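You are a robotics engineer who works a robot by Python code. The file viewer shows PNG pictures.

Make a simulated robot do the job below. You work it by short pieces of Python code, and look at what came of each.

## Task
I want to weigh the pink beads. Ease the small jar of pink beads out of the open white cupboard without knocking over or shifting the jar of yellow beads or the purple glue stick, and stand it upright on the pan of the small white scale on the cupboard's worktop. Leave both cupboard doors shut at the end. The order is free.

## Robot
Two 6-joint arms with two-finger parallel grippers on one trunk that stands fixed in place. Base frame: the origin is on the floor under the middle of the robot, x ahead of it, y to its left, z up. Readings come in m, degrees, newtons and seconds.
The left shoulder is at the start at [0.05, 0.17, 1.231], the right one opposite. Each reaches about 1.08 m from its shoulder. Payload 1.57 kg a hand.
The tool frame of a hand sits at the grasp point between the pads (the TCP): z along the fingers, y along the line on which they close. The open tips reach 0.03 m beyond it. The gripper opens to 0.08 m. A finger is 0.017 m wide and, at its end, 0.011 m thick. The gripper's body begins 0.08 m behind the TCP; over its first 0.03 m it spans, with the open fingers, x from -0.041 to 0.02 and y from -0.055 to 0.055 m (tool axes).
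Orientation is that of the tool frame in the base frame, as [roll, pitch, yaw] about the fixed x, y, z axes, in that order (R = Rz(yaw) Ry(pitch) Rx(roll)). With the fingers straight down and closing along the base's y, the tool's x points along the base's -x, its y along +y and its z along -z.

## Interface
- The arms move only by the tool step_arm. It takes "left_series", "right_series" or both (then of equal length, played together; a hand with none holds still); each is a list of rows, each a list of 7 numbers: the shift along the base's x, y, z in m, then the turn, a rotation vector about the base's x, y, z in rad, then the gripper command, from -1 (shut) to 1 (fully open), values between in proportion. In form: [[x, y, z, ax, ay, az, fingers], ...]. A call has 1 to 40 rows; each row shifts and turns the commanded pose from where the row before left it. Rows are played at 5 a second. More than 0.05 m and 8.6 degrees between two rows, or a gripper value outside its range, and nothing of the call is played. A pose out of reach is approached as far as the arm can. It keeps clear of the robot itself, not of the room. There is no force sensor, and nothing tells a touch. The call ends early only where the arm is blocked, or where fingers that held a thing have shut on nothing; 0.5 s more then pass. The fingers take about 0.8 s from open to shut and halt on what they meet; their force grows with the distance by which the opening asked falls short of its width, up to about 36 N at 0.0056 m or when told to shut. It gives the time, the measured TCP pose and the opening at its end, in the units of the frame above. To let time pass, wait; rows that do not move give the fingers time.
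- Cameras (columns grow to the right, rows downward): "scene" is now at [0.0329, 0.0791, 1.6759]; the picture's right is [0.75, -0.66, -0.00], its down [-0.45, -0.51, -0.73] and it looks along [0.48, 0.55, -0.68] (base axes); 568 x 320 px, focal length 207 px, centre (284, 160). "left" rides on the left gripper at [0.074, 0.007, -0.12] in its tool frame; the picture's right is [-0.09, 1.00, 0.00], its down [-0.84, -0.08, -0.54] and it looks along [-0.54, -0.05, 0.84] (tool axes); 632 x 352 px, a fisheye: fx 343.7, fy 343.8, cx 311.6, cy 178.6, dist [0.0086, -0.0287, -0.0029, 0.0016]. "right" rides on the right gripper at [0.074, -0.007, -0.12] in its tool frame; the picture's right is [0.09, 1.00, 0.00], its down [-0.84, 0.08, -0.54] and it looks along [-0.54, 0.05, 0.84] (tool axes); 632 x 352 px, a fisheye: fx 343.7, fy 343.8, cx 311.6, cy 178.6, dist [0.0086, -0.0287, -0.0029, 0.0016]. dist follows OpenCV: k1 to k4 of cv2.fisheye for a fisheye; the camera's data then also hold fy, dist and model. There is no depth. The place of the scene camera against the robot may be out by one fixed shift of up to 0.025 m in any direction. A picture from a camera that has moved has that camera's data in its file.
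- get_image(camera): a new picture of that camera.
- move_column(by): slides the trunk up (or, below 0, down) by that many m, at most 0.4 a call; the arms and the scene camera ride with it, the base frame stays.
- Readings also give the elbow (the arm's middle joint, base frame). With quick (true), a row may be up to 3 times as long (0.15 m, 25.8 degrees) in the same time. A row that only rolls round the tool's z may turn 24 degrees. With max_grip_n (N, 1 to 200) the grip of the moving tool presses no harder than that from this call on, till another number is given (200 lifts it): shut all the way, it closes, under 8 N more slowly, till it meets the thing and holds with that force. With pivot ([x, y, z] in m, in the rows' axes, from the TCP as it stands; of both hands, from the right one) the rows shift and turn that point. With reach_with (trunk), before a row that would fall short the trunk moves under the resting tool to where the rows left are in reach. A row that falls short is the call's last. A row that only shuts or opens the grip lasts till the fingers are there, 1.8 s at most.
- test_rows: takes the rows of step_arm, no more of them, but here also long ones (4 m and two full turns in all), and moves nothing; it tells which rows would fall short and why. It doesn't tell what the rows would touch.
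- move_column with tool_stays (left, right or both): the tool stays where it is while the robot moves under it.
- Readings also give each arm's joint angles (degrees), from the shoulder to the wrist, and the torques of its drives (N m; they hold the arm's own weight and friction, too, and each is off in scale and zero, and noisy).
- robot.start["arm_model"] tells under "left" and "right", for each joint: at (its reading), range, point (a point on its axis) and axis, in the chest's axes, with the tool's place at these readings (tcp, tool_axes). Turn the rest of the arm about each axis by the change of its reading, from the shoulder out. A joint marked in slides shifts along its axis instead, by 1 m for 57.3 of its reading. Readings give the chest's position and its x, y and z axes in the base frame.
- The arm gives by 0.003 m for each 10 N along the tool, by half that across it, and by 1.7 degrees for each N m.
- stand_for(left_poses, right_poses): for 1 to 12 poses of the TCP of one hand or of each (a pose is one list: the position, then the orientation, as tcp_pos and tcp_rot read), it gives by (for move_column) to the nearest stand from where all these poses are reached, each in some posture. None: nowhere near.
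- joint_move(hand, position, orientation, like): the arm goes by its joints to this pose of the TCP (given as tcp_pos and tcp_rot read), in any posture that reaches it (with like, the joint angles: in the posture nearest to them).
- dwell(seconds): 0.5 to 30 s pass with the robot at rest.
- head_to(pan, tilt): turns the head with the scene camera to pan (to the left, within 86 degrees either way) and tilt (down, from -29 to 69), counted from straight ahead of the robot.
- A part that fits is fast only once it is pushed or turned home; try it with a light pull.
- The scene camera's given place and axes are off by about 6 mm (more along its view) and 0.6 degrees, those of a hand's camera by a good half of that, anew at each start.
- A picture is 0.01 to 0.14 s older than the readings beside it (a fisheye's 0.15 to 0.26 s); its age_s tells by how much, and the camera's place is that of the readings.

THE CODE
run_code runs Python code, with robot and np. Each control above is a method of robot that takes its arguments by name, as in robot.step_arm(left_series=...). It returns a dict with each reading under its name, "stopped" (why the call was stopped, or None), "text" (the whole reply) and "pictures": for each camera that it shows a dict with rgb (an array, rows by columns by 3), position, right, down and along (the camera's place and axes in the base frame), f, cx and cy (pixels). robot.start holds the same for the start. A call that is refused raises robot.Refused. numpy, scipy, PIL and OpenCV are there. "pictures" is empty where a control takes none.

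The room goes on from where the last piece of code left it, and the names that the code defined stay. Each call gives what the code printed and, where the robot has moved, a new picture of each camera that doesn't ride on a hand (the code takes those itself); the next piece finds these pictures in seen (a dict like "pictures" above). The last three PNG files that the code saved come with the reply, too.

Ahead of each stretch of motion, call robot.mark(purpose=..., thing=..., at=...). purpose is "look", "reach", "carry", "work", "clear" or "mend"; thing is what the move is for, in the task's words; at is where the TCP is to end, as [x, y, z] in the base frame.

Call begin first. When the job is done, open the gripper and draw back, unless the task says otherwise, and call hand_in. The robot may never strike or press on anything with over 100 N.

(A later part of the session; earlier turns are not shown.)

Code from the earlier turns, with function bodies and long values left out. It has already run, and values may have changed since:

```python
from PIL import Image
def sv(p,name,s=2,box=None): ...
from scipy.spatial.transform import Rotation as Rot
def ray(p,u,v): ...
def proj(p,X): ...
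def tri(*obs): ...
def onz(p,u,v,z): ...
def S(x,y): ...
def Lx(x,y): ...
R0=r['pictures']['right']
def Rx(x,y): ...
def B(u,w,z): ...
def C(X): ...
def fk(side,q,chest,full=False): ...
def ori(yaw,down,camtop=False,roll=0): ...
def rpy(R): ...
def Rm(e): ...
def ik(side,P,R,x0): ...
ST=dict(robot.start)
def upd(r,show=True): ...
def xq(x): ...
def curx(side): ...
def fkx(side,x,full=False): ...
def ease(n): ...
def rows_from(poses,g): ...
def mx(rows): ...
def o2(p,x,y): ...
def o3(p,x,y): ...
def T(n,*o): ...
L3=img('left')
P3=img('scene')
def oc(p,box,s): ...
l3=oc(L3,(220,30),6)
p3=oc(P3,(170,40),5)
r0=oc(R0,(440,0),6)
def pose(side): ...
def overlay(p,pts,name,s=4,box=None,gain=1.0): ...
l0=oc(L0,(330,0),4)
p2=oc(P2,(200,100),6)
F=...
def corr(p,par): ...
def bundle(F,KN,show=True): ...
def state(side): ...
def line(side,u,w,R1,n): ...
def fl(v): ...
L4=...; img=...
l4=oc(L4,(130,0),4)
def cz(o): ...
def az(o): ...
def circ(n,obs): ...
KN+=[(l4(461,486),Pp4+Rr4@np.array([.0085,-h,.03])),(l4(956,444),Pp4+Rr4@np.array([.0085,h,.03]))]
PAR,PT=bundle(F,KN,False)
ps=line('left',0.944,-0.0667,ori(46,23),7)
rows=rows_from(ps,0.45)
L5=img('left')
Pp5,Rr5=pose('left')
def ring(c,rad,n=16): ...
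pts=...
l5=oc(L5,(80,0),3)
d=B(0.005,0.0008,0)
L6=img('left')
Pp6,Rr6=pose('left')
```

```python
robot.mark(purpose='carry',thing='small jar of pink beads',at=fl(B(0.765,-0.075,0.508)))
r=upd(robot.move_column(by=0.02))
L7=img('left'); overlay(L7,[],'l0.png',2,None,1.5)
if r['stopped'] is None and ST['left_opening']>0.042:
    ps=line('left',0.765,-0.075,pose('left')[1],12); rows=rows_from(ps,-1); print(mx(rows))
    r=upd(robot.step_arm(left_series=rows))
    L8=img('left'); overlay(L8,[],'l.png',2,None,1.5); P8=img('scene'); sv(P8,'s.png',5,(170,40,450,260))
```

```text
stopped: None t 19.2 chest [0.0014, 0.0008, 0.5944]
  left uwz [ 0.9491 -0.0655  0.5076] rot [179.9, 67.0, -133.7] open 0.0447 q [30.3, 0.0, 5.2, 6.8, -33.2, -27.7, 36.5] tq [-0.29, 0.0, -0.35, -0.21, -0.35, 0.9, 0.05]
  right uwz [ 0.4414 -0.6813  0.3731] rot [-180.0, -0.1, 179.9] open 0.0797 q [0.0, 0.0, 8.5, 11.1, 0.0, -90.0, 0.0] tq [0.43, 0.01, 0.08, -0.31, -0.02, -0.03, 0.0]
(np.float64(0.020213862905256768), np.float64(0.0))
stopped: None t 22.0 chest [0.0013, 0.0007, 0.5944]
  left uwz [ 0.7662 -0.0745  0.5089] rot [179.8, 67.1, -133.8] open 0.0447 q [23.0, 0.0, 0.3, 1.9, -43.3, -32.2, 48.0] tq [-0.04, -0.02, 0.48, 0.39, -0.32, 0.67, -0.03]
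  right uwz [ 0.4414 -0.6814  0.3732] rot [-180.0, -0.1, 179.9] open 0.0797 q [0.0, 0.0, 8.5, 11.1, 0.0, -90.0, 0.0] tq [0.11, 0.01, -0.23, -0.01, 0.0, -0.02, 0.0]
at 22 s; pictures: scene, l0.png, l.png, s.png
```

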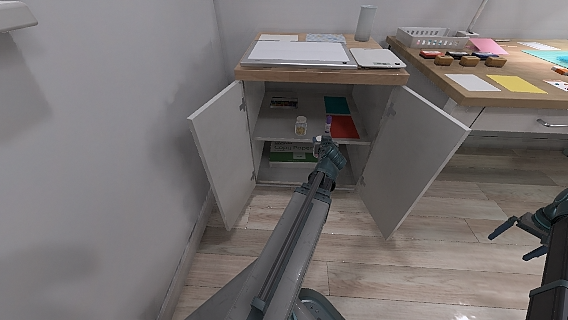

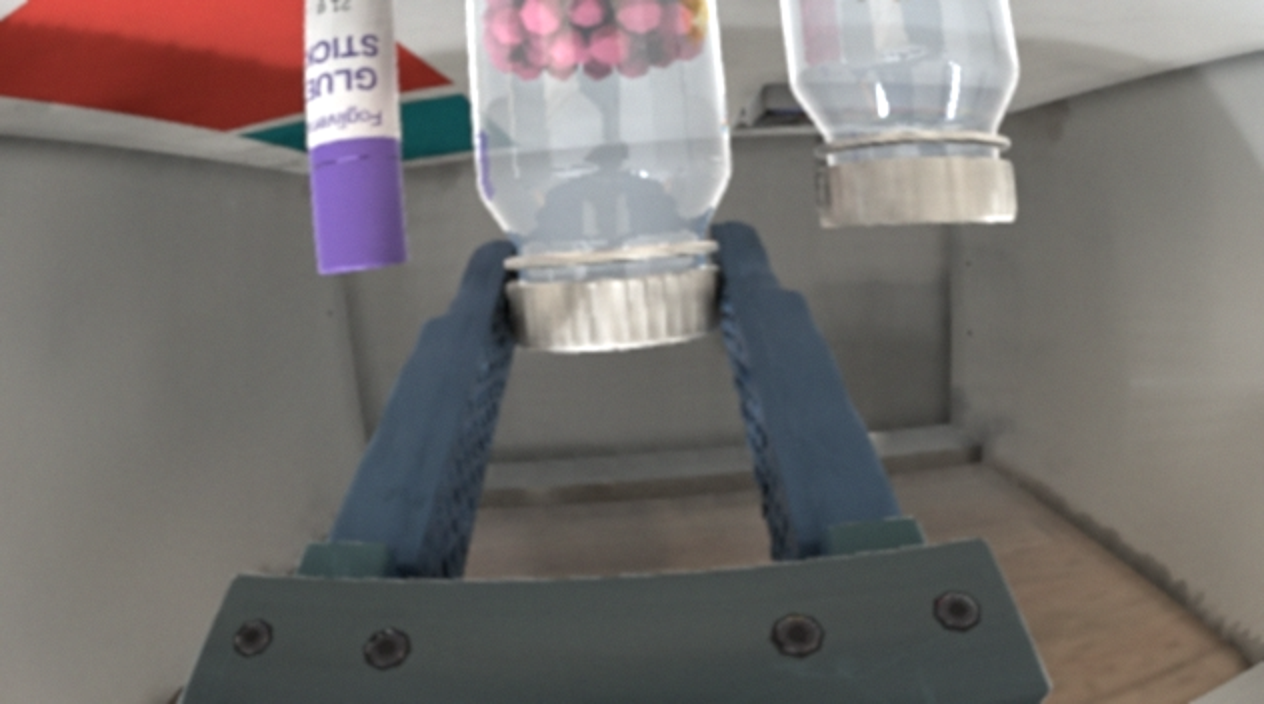

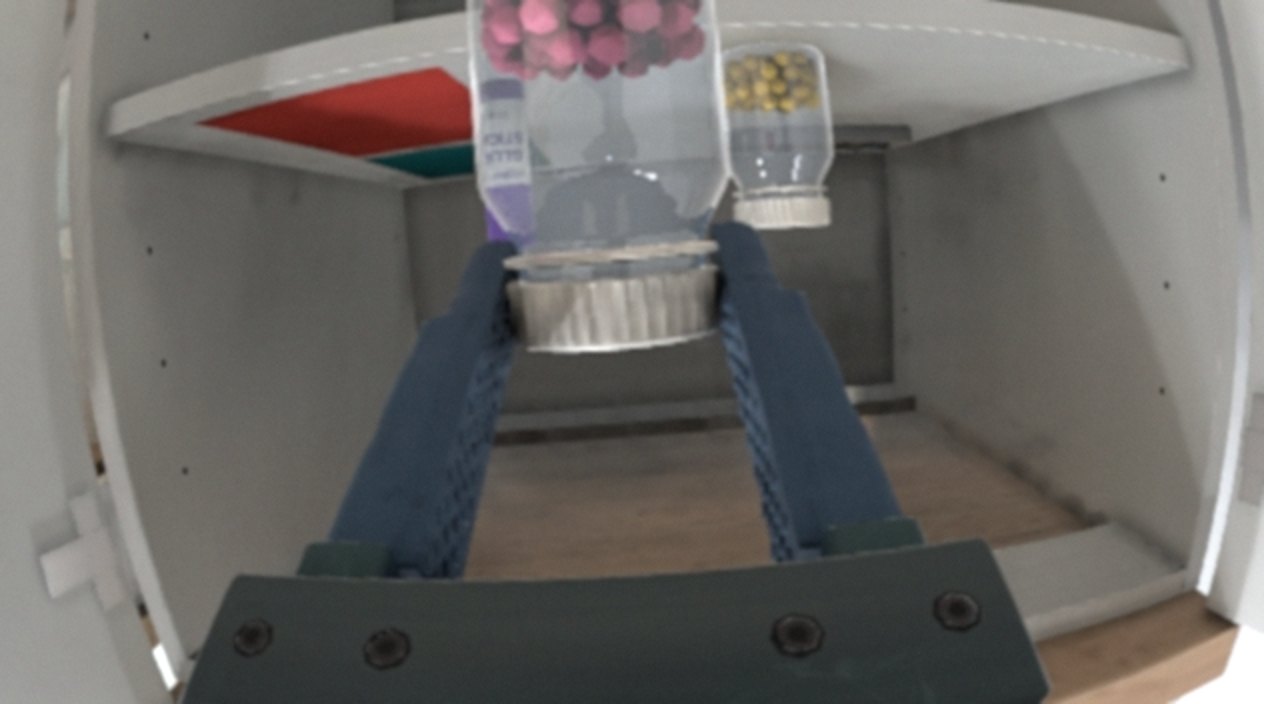

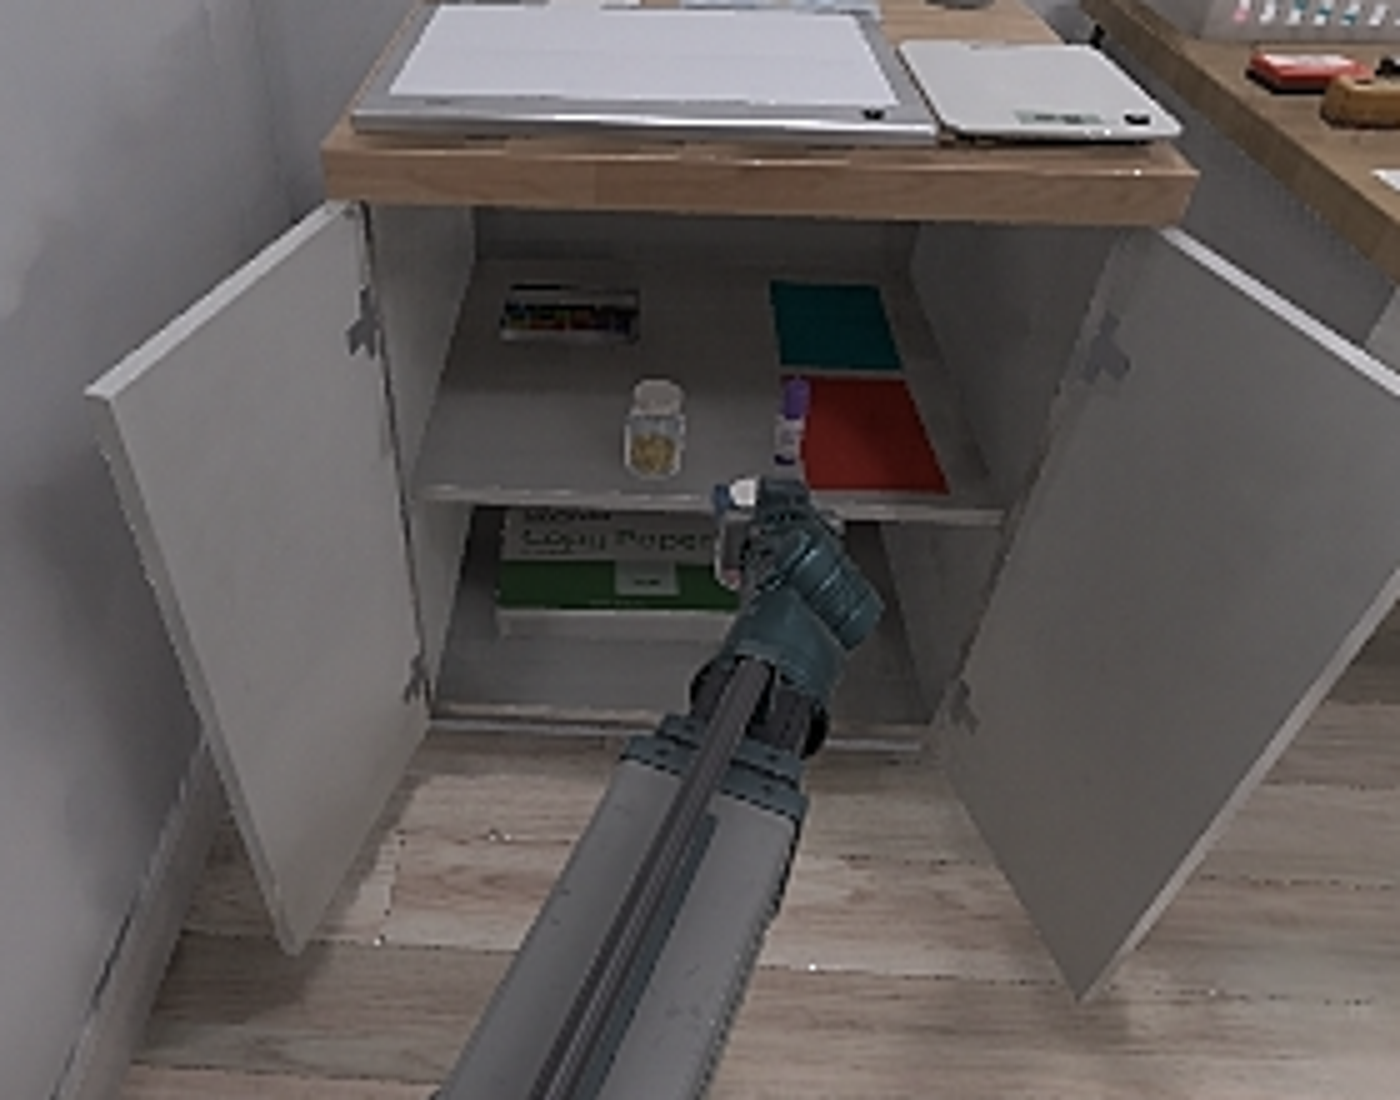

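```python
cs=[C(onz(*cz(l0(*q)),0.768)) for q in [(603,395),(937,55),(1145,505),(868,777)]]
print(cs,np.mean(cs,0)); print('display',[C(onz(*cz(l0(*q)),0.768)) for q in [(775,360),(890,240)]])
pc=np.mean(cs,0); tgt=np.array([pc[0]+0.008,pc[1]])
yaw=35; dirv=np.array([np.cos(np.radians(yaw-45)),np.sin(np.radians(yaw-45))]); tcp_t=tgt-0.012*dirv; print(tcp_t)
robot.mark(purpose='carry',thing='small jar of pink beads',at=fl(B(*tcp_t,0.851)))
r=upd(robot.move_column(by=0.375))
L9=img('left'); overlay(L9,[],'l0.png',2,None,1.0); P9=img('scene'); R9=img('right')
if r['stopped'] is None and ST['left_opening']>0.042 and ST['left_tcp_pos'][2]>0.878:
    Rplace=Rot.from_euler('z',yaw-46.2,degrees=True).as_matrix()@Rr6
    ps=line('left',*tcp_t,Rplace,12); rows=rows_from(ps,-1); print(mx(rows))
    t=robot.test_rows(left_series=rows)['text']; print(t)
    if t.startswith('every'):
        r=upd(robot.step_arm(left_series=rows))
        L10=img('left'); overlay(L10,[],'l.png',2,None,1.0); P10=img('scene'); sv(P10,'s.png',6,(220,70,420,220))
```

```text
[array([ 0.8682, -0.3483,  0.768 ]), array([ 0.8698, -0.1821,  0.768 ]), array([ 1.0913, -0.1819,  0.768 ]), array([ 1.0844, -0.3524,  0.768 ])] [ 0.9784 -0.2662  0.768 ]
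display [array([ 0.904 , -0.2959,  0.768 ]), array([ 0.904 , -0.2367,  0.768 ])]
[ 0.9746 -0.2641]
stopped: None t 26.6 chest [0.0004, 0.001, 0.9693]
  left uwz [ 0.7653 -0.0735  0.8835] rot [179.9, 67.0, -133.7] open 0.0447 q [23.1, 0.0, 0.3, 1.9, -43.0, -32.2, 47.8] tq [0.15, 0.0, -0.17, -0.17, -0.45, 0.77, 0.04]
  right uwz [ 0.4419 -0.6815  0.7493] rot [-180.0, -0.1, 179.9] open 0.0797 q [0.0, 0.0, 8.5, 11.1, 0.0, -90.0, 0.0] tq [-0.19, 0.0, 0.16, 0.25, 0.0, -0.03, 0.01]
(np.float64(0.031046814090213978), np.float64(1.229119963914601))
every row is in reach
stopped: None t 30.1 chest [0.0009, 0.0011, 0.969]
  left uwz [ 0.9755 -0.2627  0.8841] rot [-179.9, 67.1, -144.7] open 0.0447 q [18.2, 0.0, 7.7, 9.1, -35.1, -28.1, 38.6] tq [0.12, -0.01, -0.34, -0.27, -0.23, 0.88, -0.02]
  right uwz [ 0.4409 -0.6819  0.7485] rot [-180.0, -0.1, 179.9] open 0.0797 q [0.0, 0.0, 8.5, 11.1, 0.0, -90.0, 0.0] tq [0.12, 0.01, -0.31, 0.27, 0.0, -0.04, 0.01]
at 30 s; pictures: scene, l0.png, l.png, s.png
```

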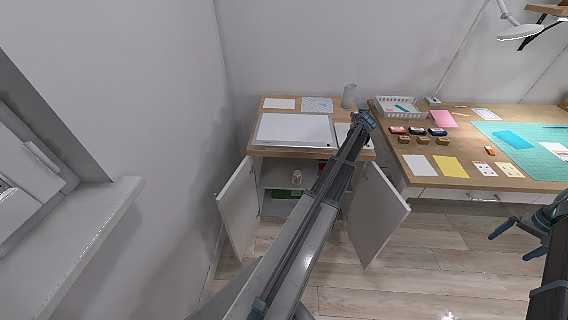

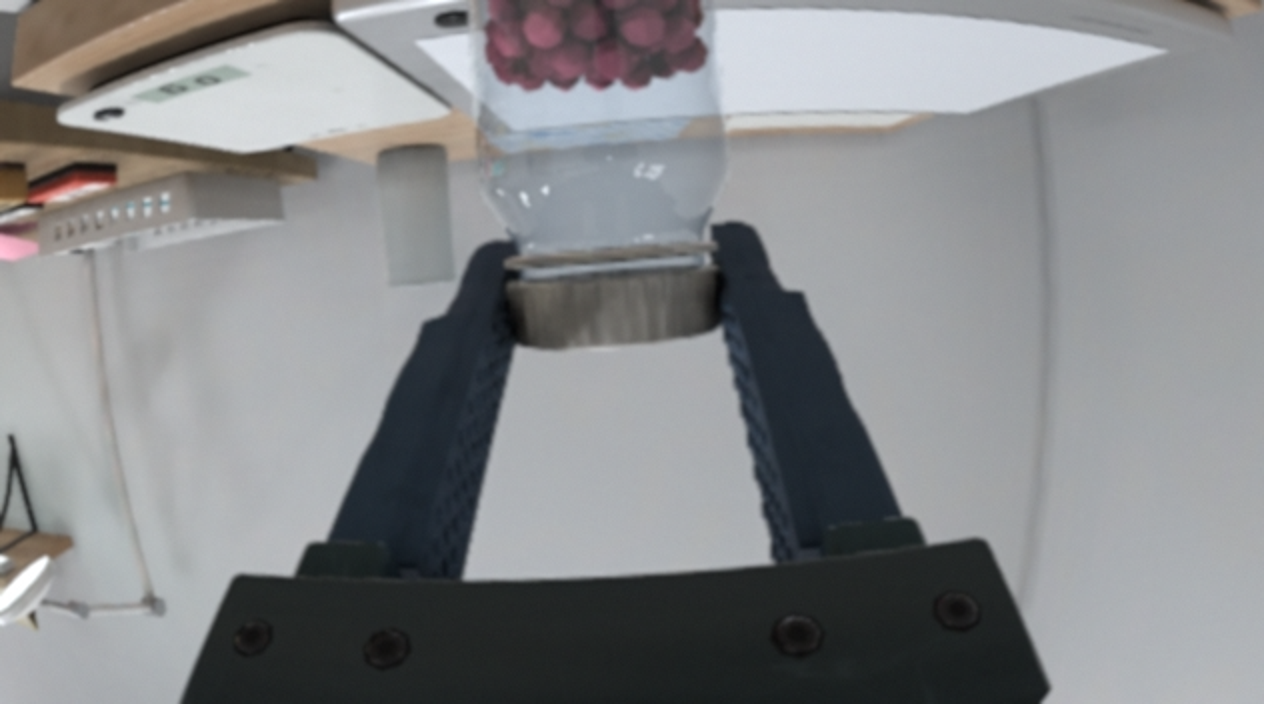

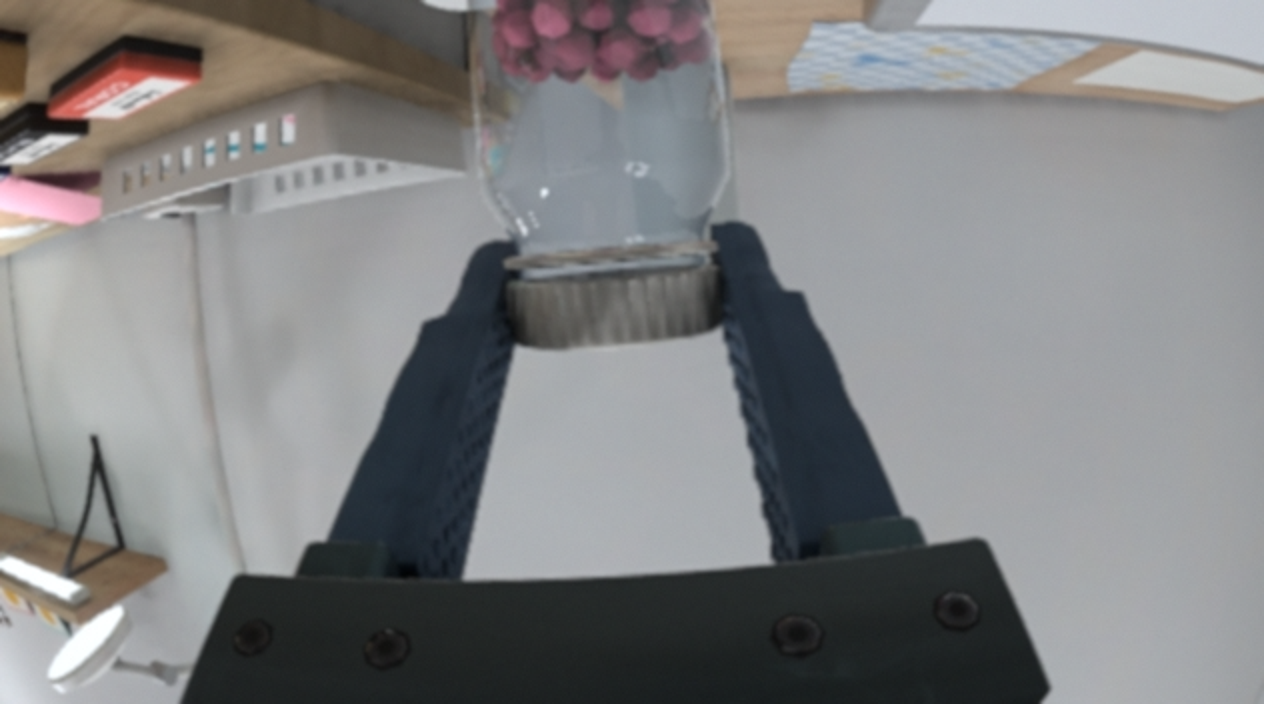

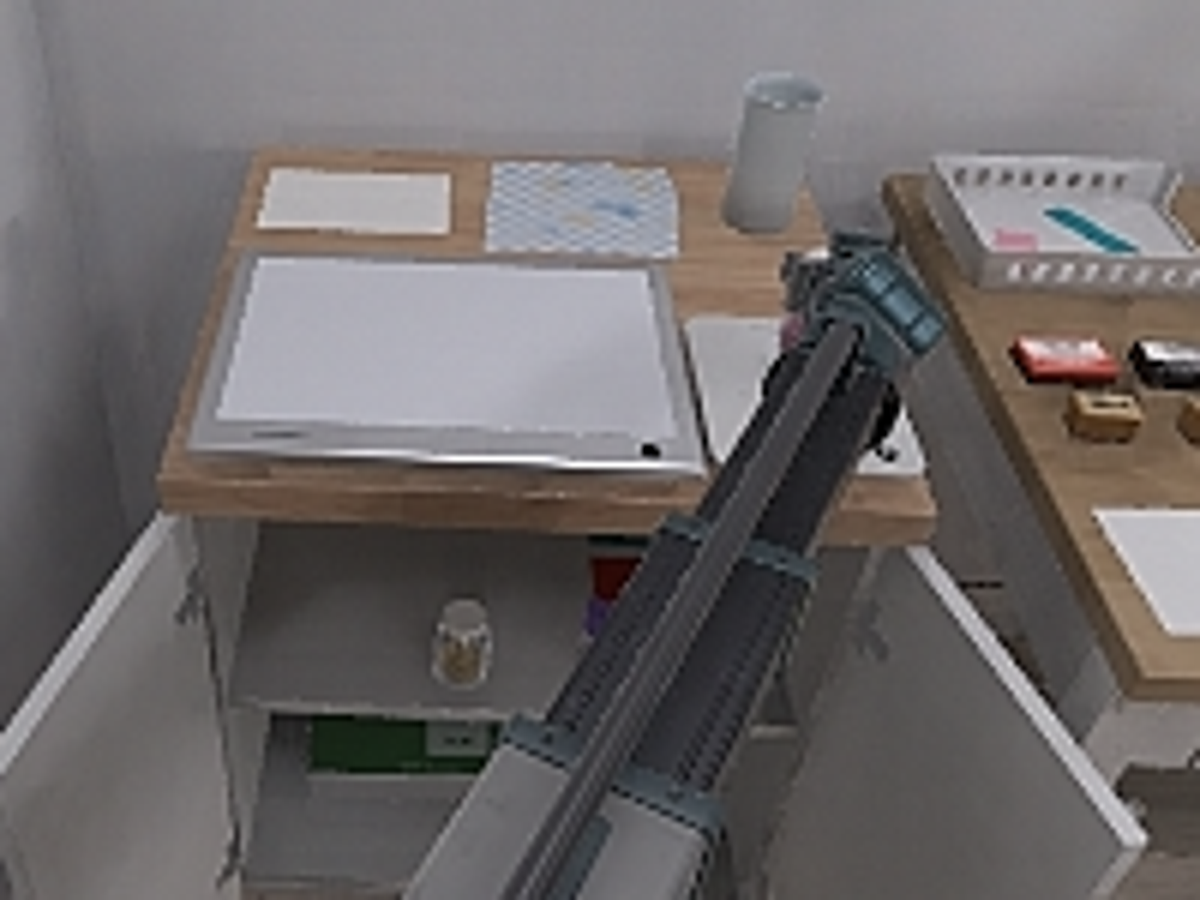

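```python
F['button'].append(o2(L9,108.5,113.5)); F['lpbtn'].append(o2(L9,452,19)); F['paperFR'].append(o2(L9,414,40)); F['paperFL'].append(o2(L9,1170,51)); F['paperBL'].append(o2(L9,968,113)); F['FRtop'].append(o2(L9,13,85))
F['red1'].append(o2(L8,441,67)); F['red2'].append(o2(L8,195,123))
PAR,PT=bundle(F,KN,False); print({k:PT[k] for k in('pink','yel','glue','red1','red2','button','FRtop','wp1')})
zt=PT['button'][2]+(Pp6[2]-0.4045); print(zt)
dz=zt-ST['left_tcp_pos'][2]; assert -0.038<dz<-0.025
r=upd(robot.move_column(by=float(dz)))
L11=img('left'); overlay(L11,[],'l.png',2,None,1.0); P11=img('scene'); R11=img('right'); sv(R11,'r.png',2)
```

```text
{'pink': array([ 0.9567, -0.0662,  0.4905]), 'yel': array([0.9604, 0.004 , 0.4916]), 'glue': array([ 0.9769, -0.1305,  0.4925]), 'red1': array([ 0.928 , -0.148 ,  0.4044]), 'red2': array([ 0.9345, -0.288 ,  0.4031]), 'button': array([ 0.8936, -0.32  ,  0.7684]), 'FRtop': array([ 0.8475, -0.3532,  0.7479]), 'wp1': array([ 0.7251, -0.4816,  0.7504])}
0.852101755134559
stopped: None t 31.2 chest [0.0015, 0.0012, 0.938]
  left uwz [ 0.9757 -0.265   0.8507] rot [-180.0, 67.2, -144.7] open 0.0447 q [18.1, 0.0, 7.7, 9.1, -35.1, -28.3, 38.6] tq [-0.06, -0.02, 0.27, 0.35, -0.18, 0.69, 0.0]
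  right uwz [ 0.4401 -0.6797  0.7169] rot [-180.0, -0.1, 179.9] open 0.0797 q [0.0, 0.0, 8.5, 11.1, 0.0, -90.0, 0.0] tq [-0.08, 0.01, 0.17, 0.26, -0.01, -0.03, 0.04]
at 31 s; pictures: scene, l.png, r.png
```

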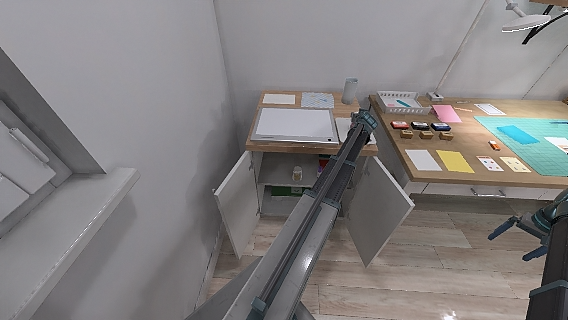

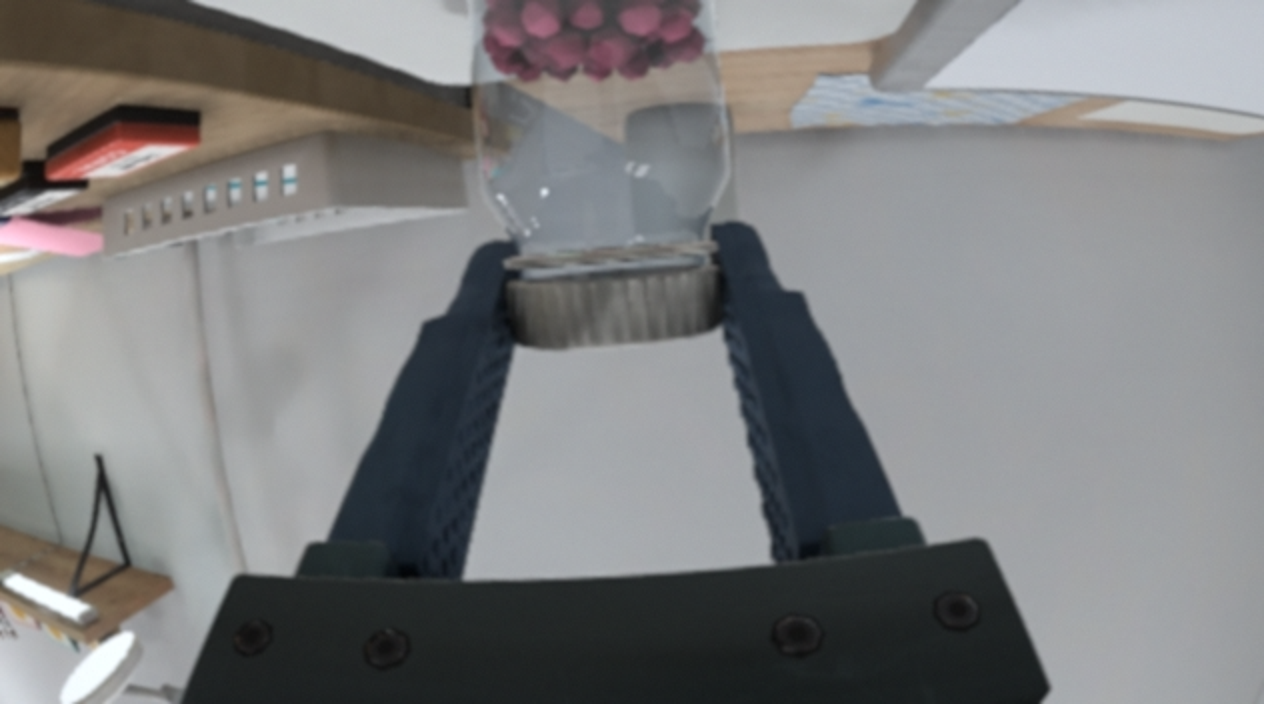

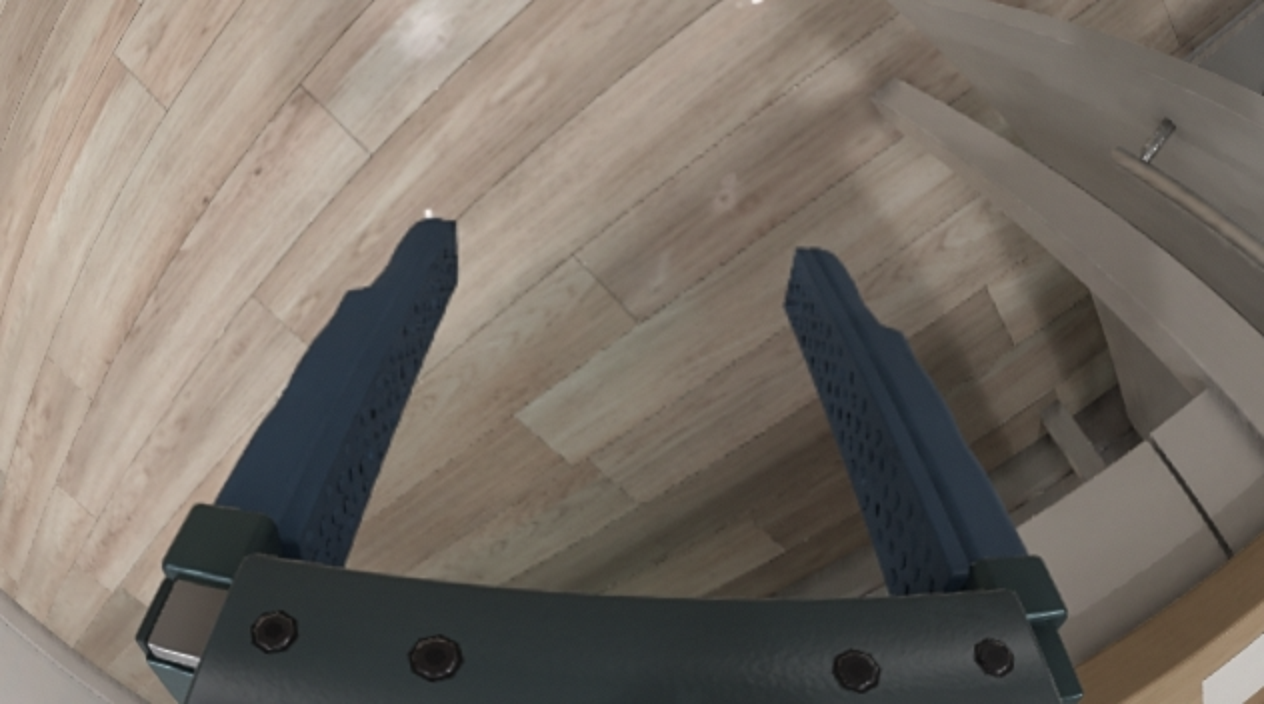

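```python
for z in (0.760,0.764,0.768,0.772):
    X=[onz(*cz(l0(*q)),z) for q in [(905,745),(1000,650),(1110,530)]]
    print(z,[C(x)[:2] for x in X],(proj(corr(L11,PAR),X)+.5)*2)
X=[onz(*cz(l0(*q)),.768) for q in [(730,590),(845,742),(875,760),(905,745),(1000,650),(1110,530),(1131,490),(1095,370)]]
overlay(corr(L11,PAR),X,'l.png',4,(100,0,500,80))
l6=oc(L6,(80,0),3)
for u in (0.965,0.975):
    p,a,s=az(l6(280,12)); print('shelf z from glue foot',p[2]+s*(u-p[0])/np.cos(a))
```

```text
0.76 [array([ 1.0964, -0.3309]), array([ 1.0956, -0.2735]), array([ 1.0951, -0.2   ])] [[501.039   68.8182]
 [642.1494  46.3437]
 [836.6715  29.8823]]
0.764 [array([ 1.0914, -0.3316]), array([ 1.0907, -0.2748]), array([ 1.0901, -0.202 ])] [[495.6045  76.0028]
 [637.4825  53.3777]
 [833.8993  36.5144]]
0.768 [array([ 1.0865, -0.3322]), array([ 1.0857, -0.276 ]), array([ 1.0852, -0.204 ])] [[489.9861  83.485 ]
 [632.6269  60.7284]
 [830.9877  43.4635]]
0.772 [array([ 1.0815, -0.3328]), array([ 1.0808, -0.2772]), array([ 1.0802, -0.2061])] [[484.1767  91.2804]
 [627.5726  68.4148]
 [827.9269  50.7508]]
shelf z from glue foot 0.4067694755642808
shelf z from glue foot 0.402511333280415
at 31 s; pictures: l.png
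```

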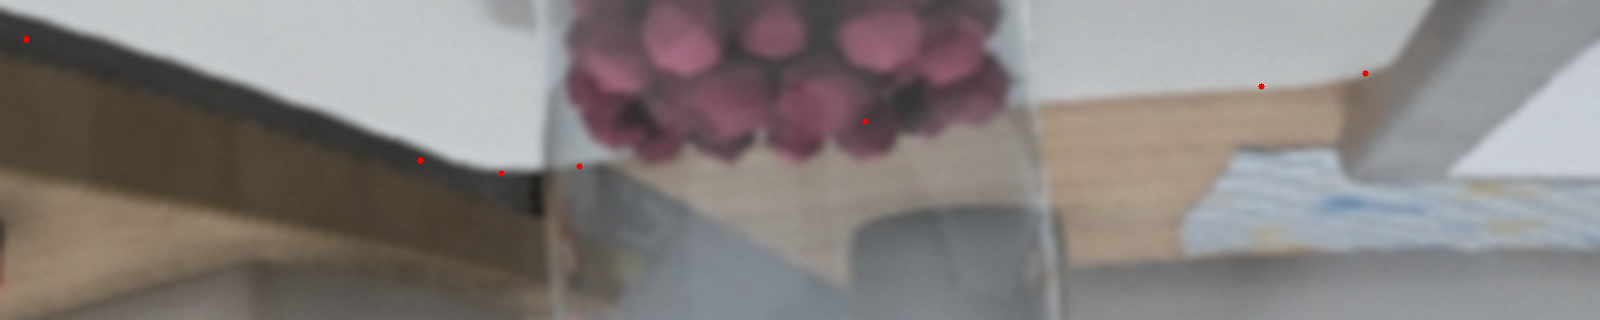

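```python
def onw(o,w):
    p,d=ray(*cz(o)); p=C(p); d=C(d); return p+d*(w-p[1])/d[1]
def onzc(o,z): return C(onz(*cz(o),z))
print({k:PT[k] for k in('rdoorO','rdoorI','ldoorO','ldoorI','rhandle','lhandle','FRbot','FLtop','desk')})
print('left side inner front top',onzc(o2(L3,1172,628),0.712),onzc(o2(L3,1186,650),0.712),onzc(o2(L8,1196,592),0.712))
print('left inner front edge',onw(o2(L3,1222,400),0.236),onw(o2(L3,1235,400),0.254))
print('right inner front edge',onw(o2(L3,122,450),-0.328),onw(o2(L3,103,450),-0.346))
print('rdoor outer top edge',[onzc(r0(*q),0.707) for q in[(485,95),(740,450),(955,805)]])
print('rdoor inner top edge',[onzc(r0(*q),0.707) for q in[(521,48),(765,360),(985,750)]])
print('L0 outer',[onzc(l0(*q),0.707) for q in[(0,72),(240,205),(470,325)]])
print('L0 inner',[onzc(l0(*q),0.707) for q in[(0,8),(240,128),(495,275)]])
print('ldoor outer',[onzc(p3(*q),0.707) for q in[(74,361),(325,175)]],[onzc(p2(*q),0.707) for q in[(89,574),(277,313)]])
print('ldoor inner',[onzc(p3(*q),0.707) for q in[(98,367),(348,179)]],[onzc(p2(*q),0.707) for q in[(109,583),(299,320)]])
pts=[B(u,w,z) for u in(0.87,0.89) for w in(-0.346,0.254) for z in np.linspace(.1,.71,14)]
overlay(corr(R0,PAR),pts,'r.png',8,(500,50,632,190),1.6)
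overlay(corr(L3,PAR),pts,'l.png',2,None,1.8)
overlay(corr(P3,PAR),pts,'s.png',6,(200,50,440,240),1.6)
```

```text
{'rdoorO': array([ 0.5781, -0.4305,  0.7067]), 'rdoorI': array([ 0.572 , -0.4162,  0.7072]), 'ldoorO': array([0.5843, 0.3405, 0.706 ]), 'ldoorI': array([0.5786, 0.3251, 0.706 ]), 'rhandle': array([ 0.6311, -0.4573,  0.6693]), 'lhandle': array([0.6401, 0.3696, 0.6653]), 'FRbot': array([ 0.8461, -0.3553,  0.7117]), 'FLtop': array([0.8477, 0.2615, 0.7479]), 'desk': array([ 0.6848, -0.449 ,  0.7477])}
left side inner front top [0.922  0.2676 0.712 ] [0.8945 0.259  0.712 ] [0.8931 0.2601 0.712 ]
left inner front edge [0.8825 0.236  0.5512] [0.8873 0.254  0.5541]
right inner front edge [ 0.8935 -0.328   0.5345] [ 0.8951 -0.346   0.5347]
rdoor outer top edge [array([ 0.5775, -0.4307,  0.707 ]), array([ 0.6985, -0.401 ,  0.707 ]), array([ 0.8554, -0.3585,  0.707 ])]
rdoor inner top edge [array([ 0.573 , -0.4155,  0.707 ]), array([ 0.681 , -0.3829,  0.707 ]), array([ 0.8451, -0.3411,  0.707 ])]
L0 outer [array([ 0.6822, -0.4056,  0.707 ]), array([ 0.7654, -0.3873,  0.707 ]), array([ 0.8513, -0.3611,  0.707 ])]
L0 inner [array([ 0.6693, -0.3905,  0.707 ]), array([ 0.7483, -0.3693,  0.707 ]), array([ 0.8447, -0.343 ,  0.707 ])]
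ldoor outer [array([0.5826, 0.3388, 0.707 ]), array([0.8556, 0.264 , 0.707 ])] [array([0.5861, 0.3411, 0.707 ]), array([0.8561, 0.2674, 0.707 ])]
ldoor inner [array([0.5773, 0.3234, 0.707 ]), array([0.8493, 0.2456, 0.707 ])] [array([0.5797, 0.3257, 0.707 ]), array([0.8486, 0.2479, 0.707 ])]
at 31 s; pictures: r.png, l.png, s.png
```

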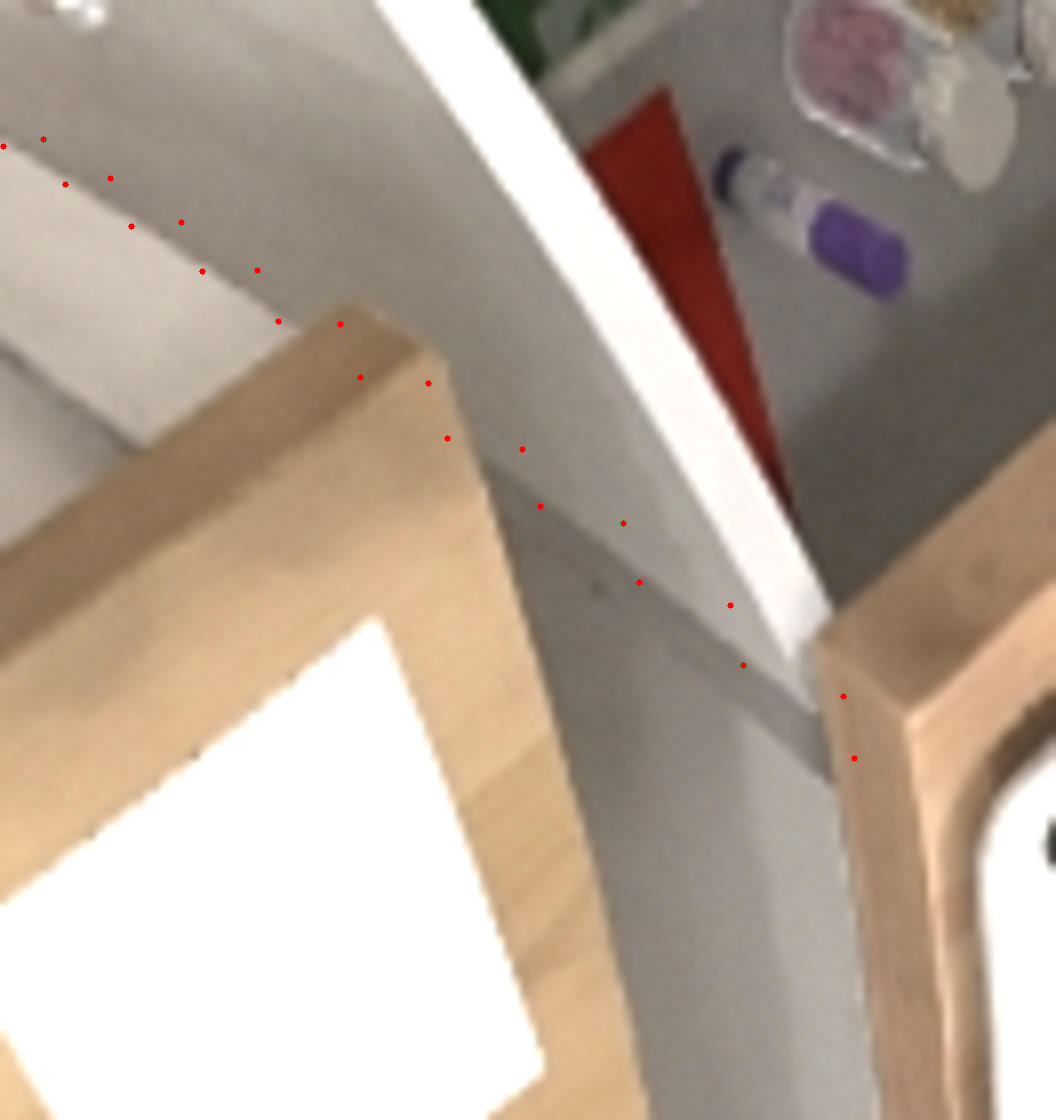

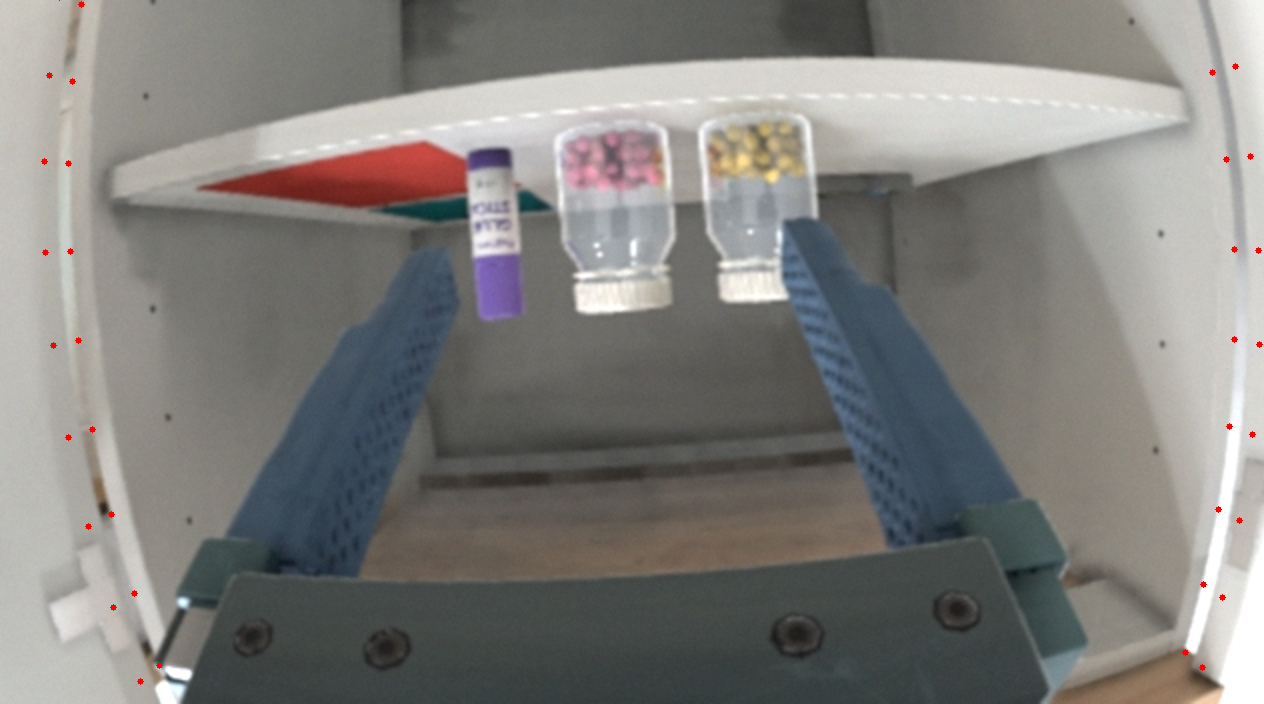

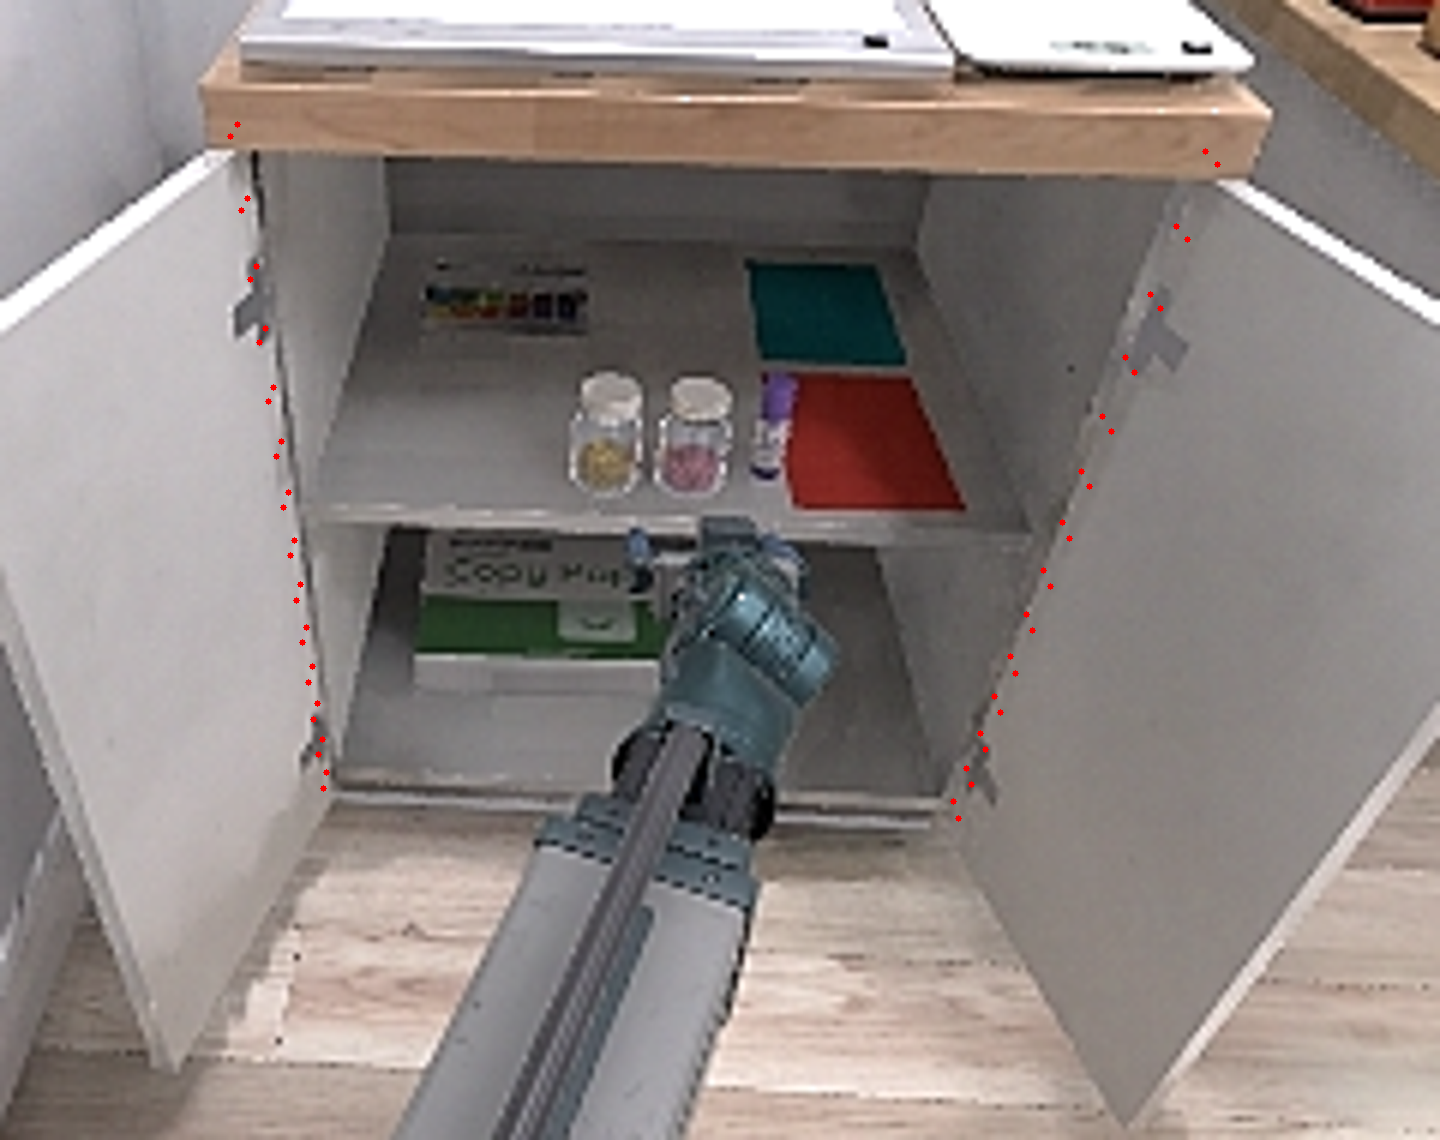

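```python
ps=line('left',0.80,-0.232,pose('left')[1],8); rows=[[0,0,0,0,0,0,1]]+rows_from(ps,1)
robot.mark(purpose='clear',thing='small jar of pink beads',at=fl(ps[-1][0]))
r=upd(robot.step_arm(left_series=rows))
L12=img('left'); Image.fromarray(L12['rgb'][::-1,::-1]).resize((1264,704),Image.BICUBIC).save('l.png'); P12=img('scene'); sv(P12,'s.png',6,(220,70,420,220))
```

```text
stopped: None t 33.9 chest [0.0013, 0.001, 0.938]
  left uwz [ 0.799  -0.2314  0.8509] rot [179.9, 67.2, -144.7] open 0.0797 q [12.6, 0.0, 2.9, 4.2, -42.4, -31.7, 47.0] tq [-0.59, 0.0, -0.57, -0.22, -0.38, 0.57, 0.04]
  right uwz [ 0.4405 -0.6798  0.717 ] rot [-180.0, -0.1, 179.9] open 0.0797 q [0.0, 0.0, 8.5, 11.1, 0.0, -90.0, 0.0] tq [0.19, 0.01, -0.06, -0.01, -0.01, -0.02, 0.0]
at 34 s; pictures: scene, l.png, s.png
```

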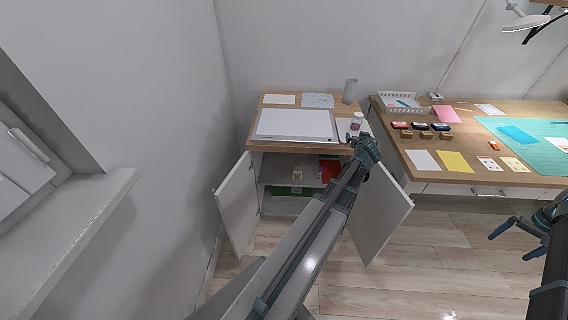

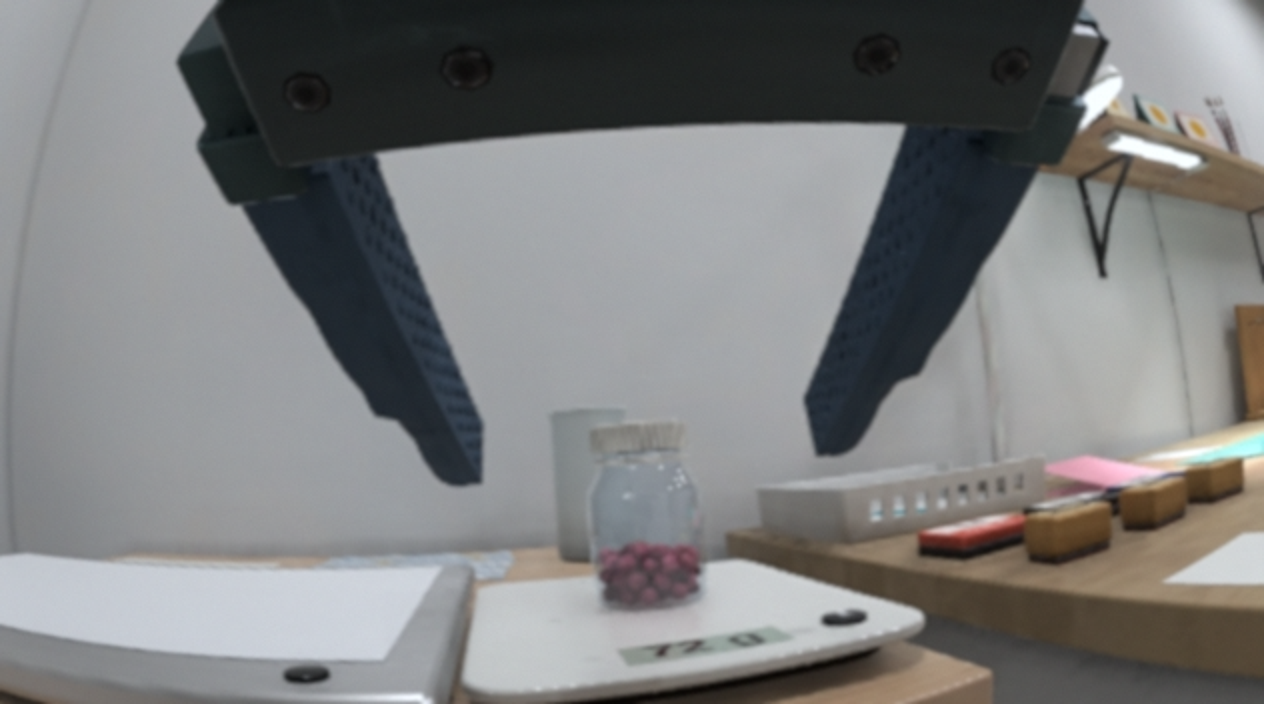

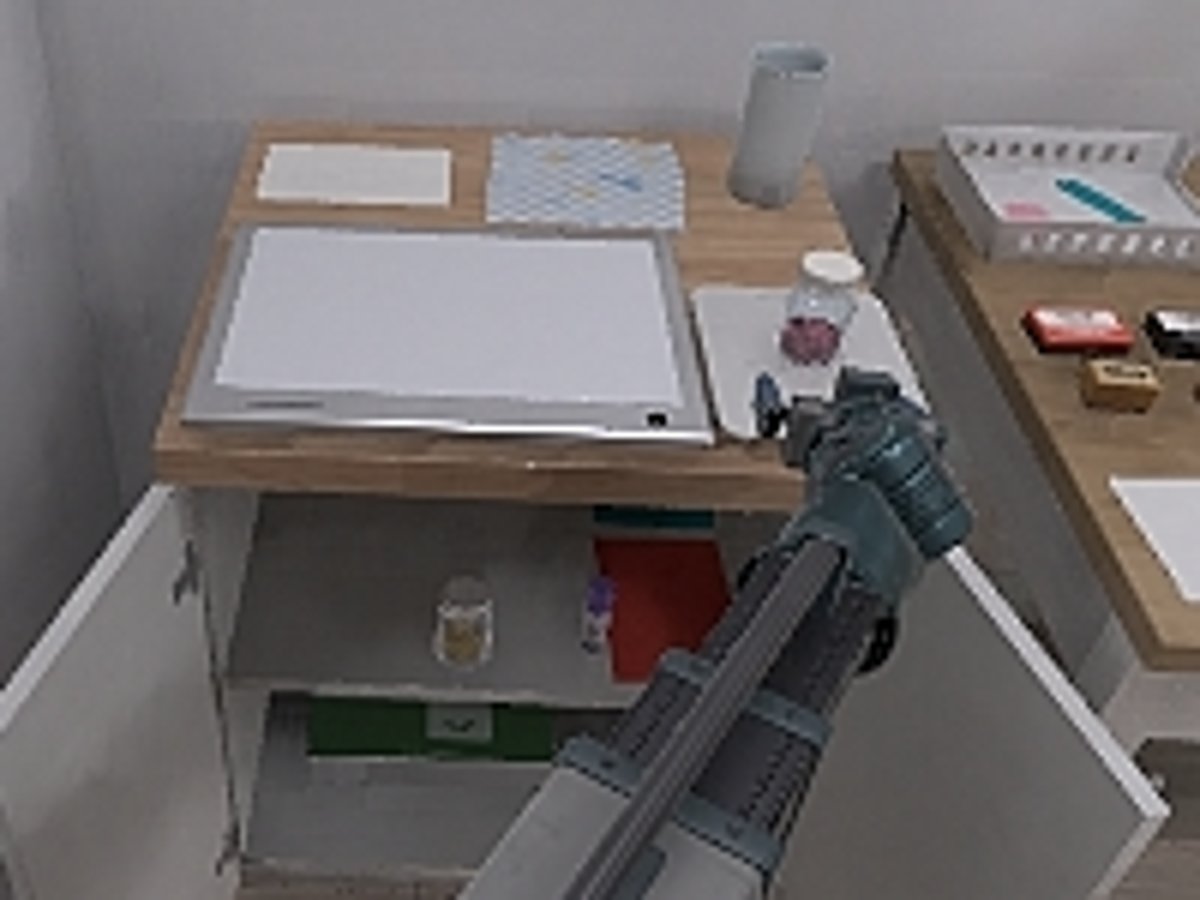

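```python
ims=[]
for P,L in ((P12,L12),(P8,L8),(P3,L3),(P10,L10)):
    c=L['position']; uv=proj(corr(P,PAR),c)[0].astype(int)
    overlay(corr(P,PAR),[c,c+0.05*L['right'],c-0.05*L['right']],'t.png',10,(uv[0]-30,uv[1]-45,uv[0]+30,uv[1]+25),1.7)
    ims.append(np.array(Image.open('t.png')))
Image.fromarray(np.vstack([np.hstack(ims[:2]),np.hstack(ims[2:])])).save('t.png')
overlay(P12,[],'u.png',8,(470,170,568,290),1.7)
```

```text
at 34 s; pictures: t.png, u.png
```

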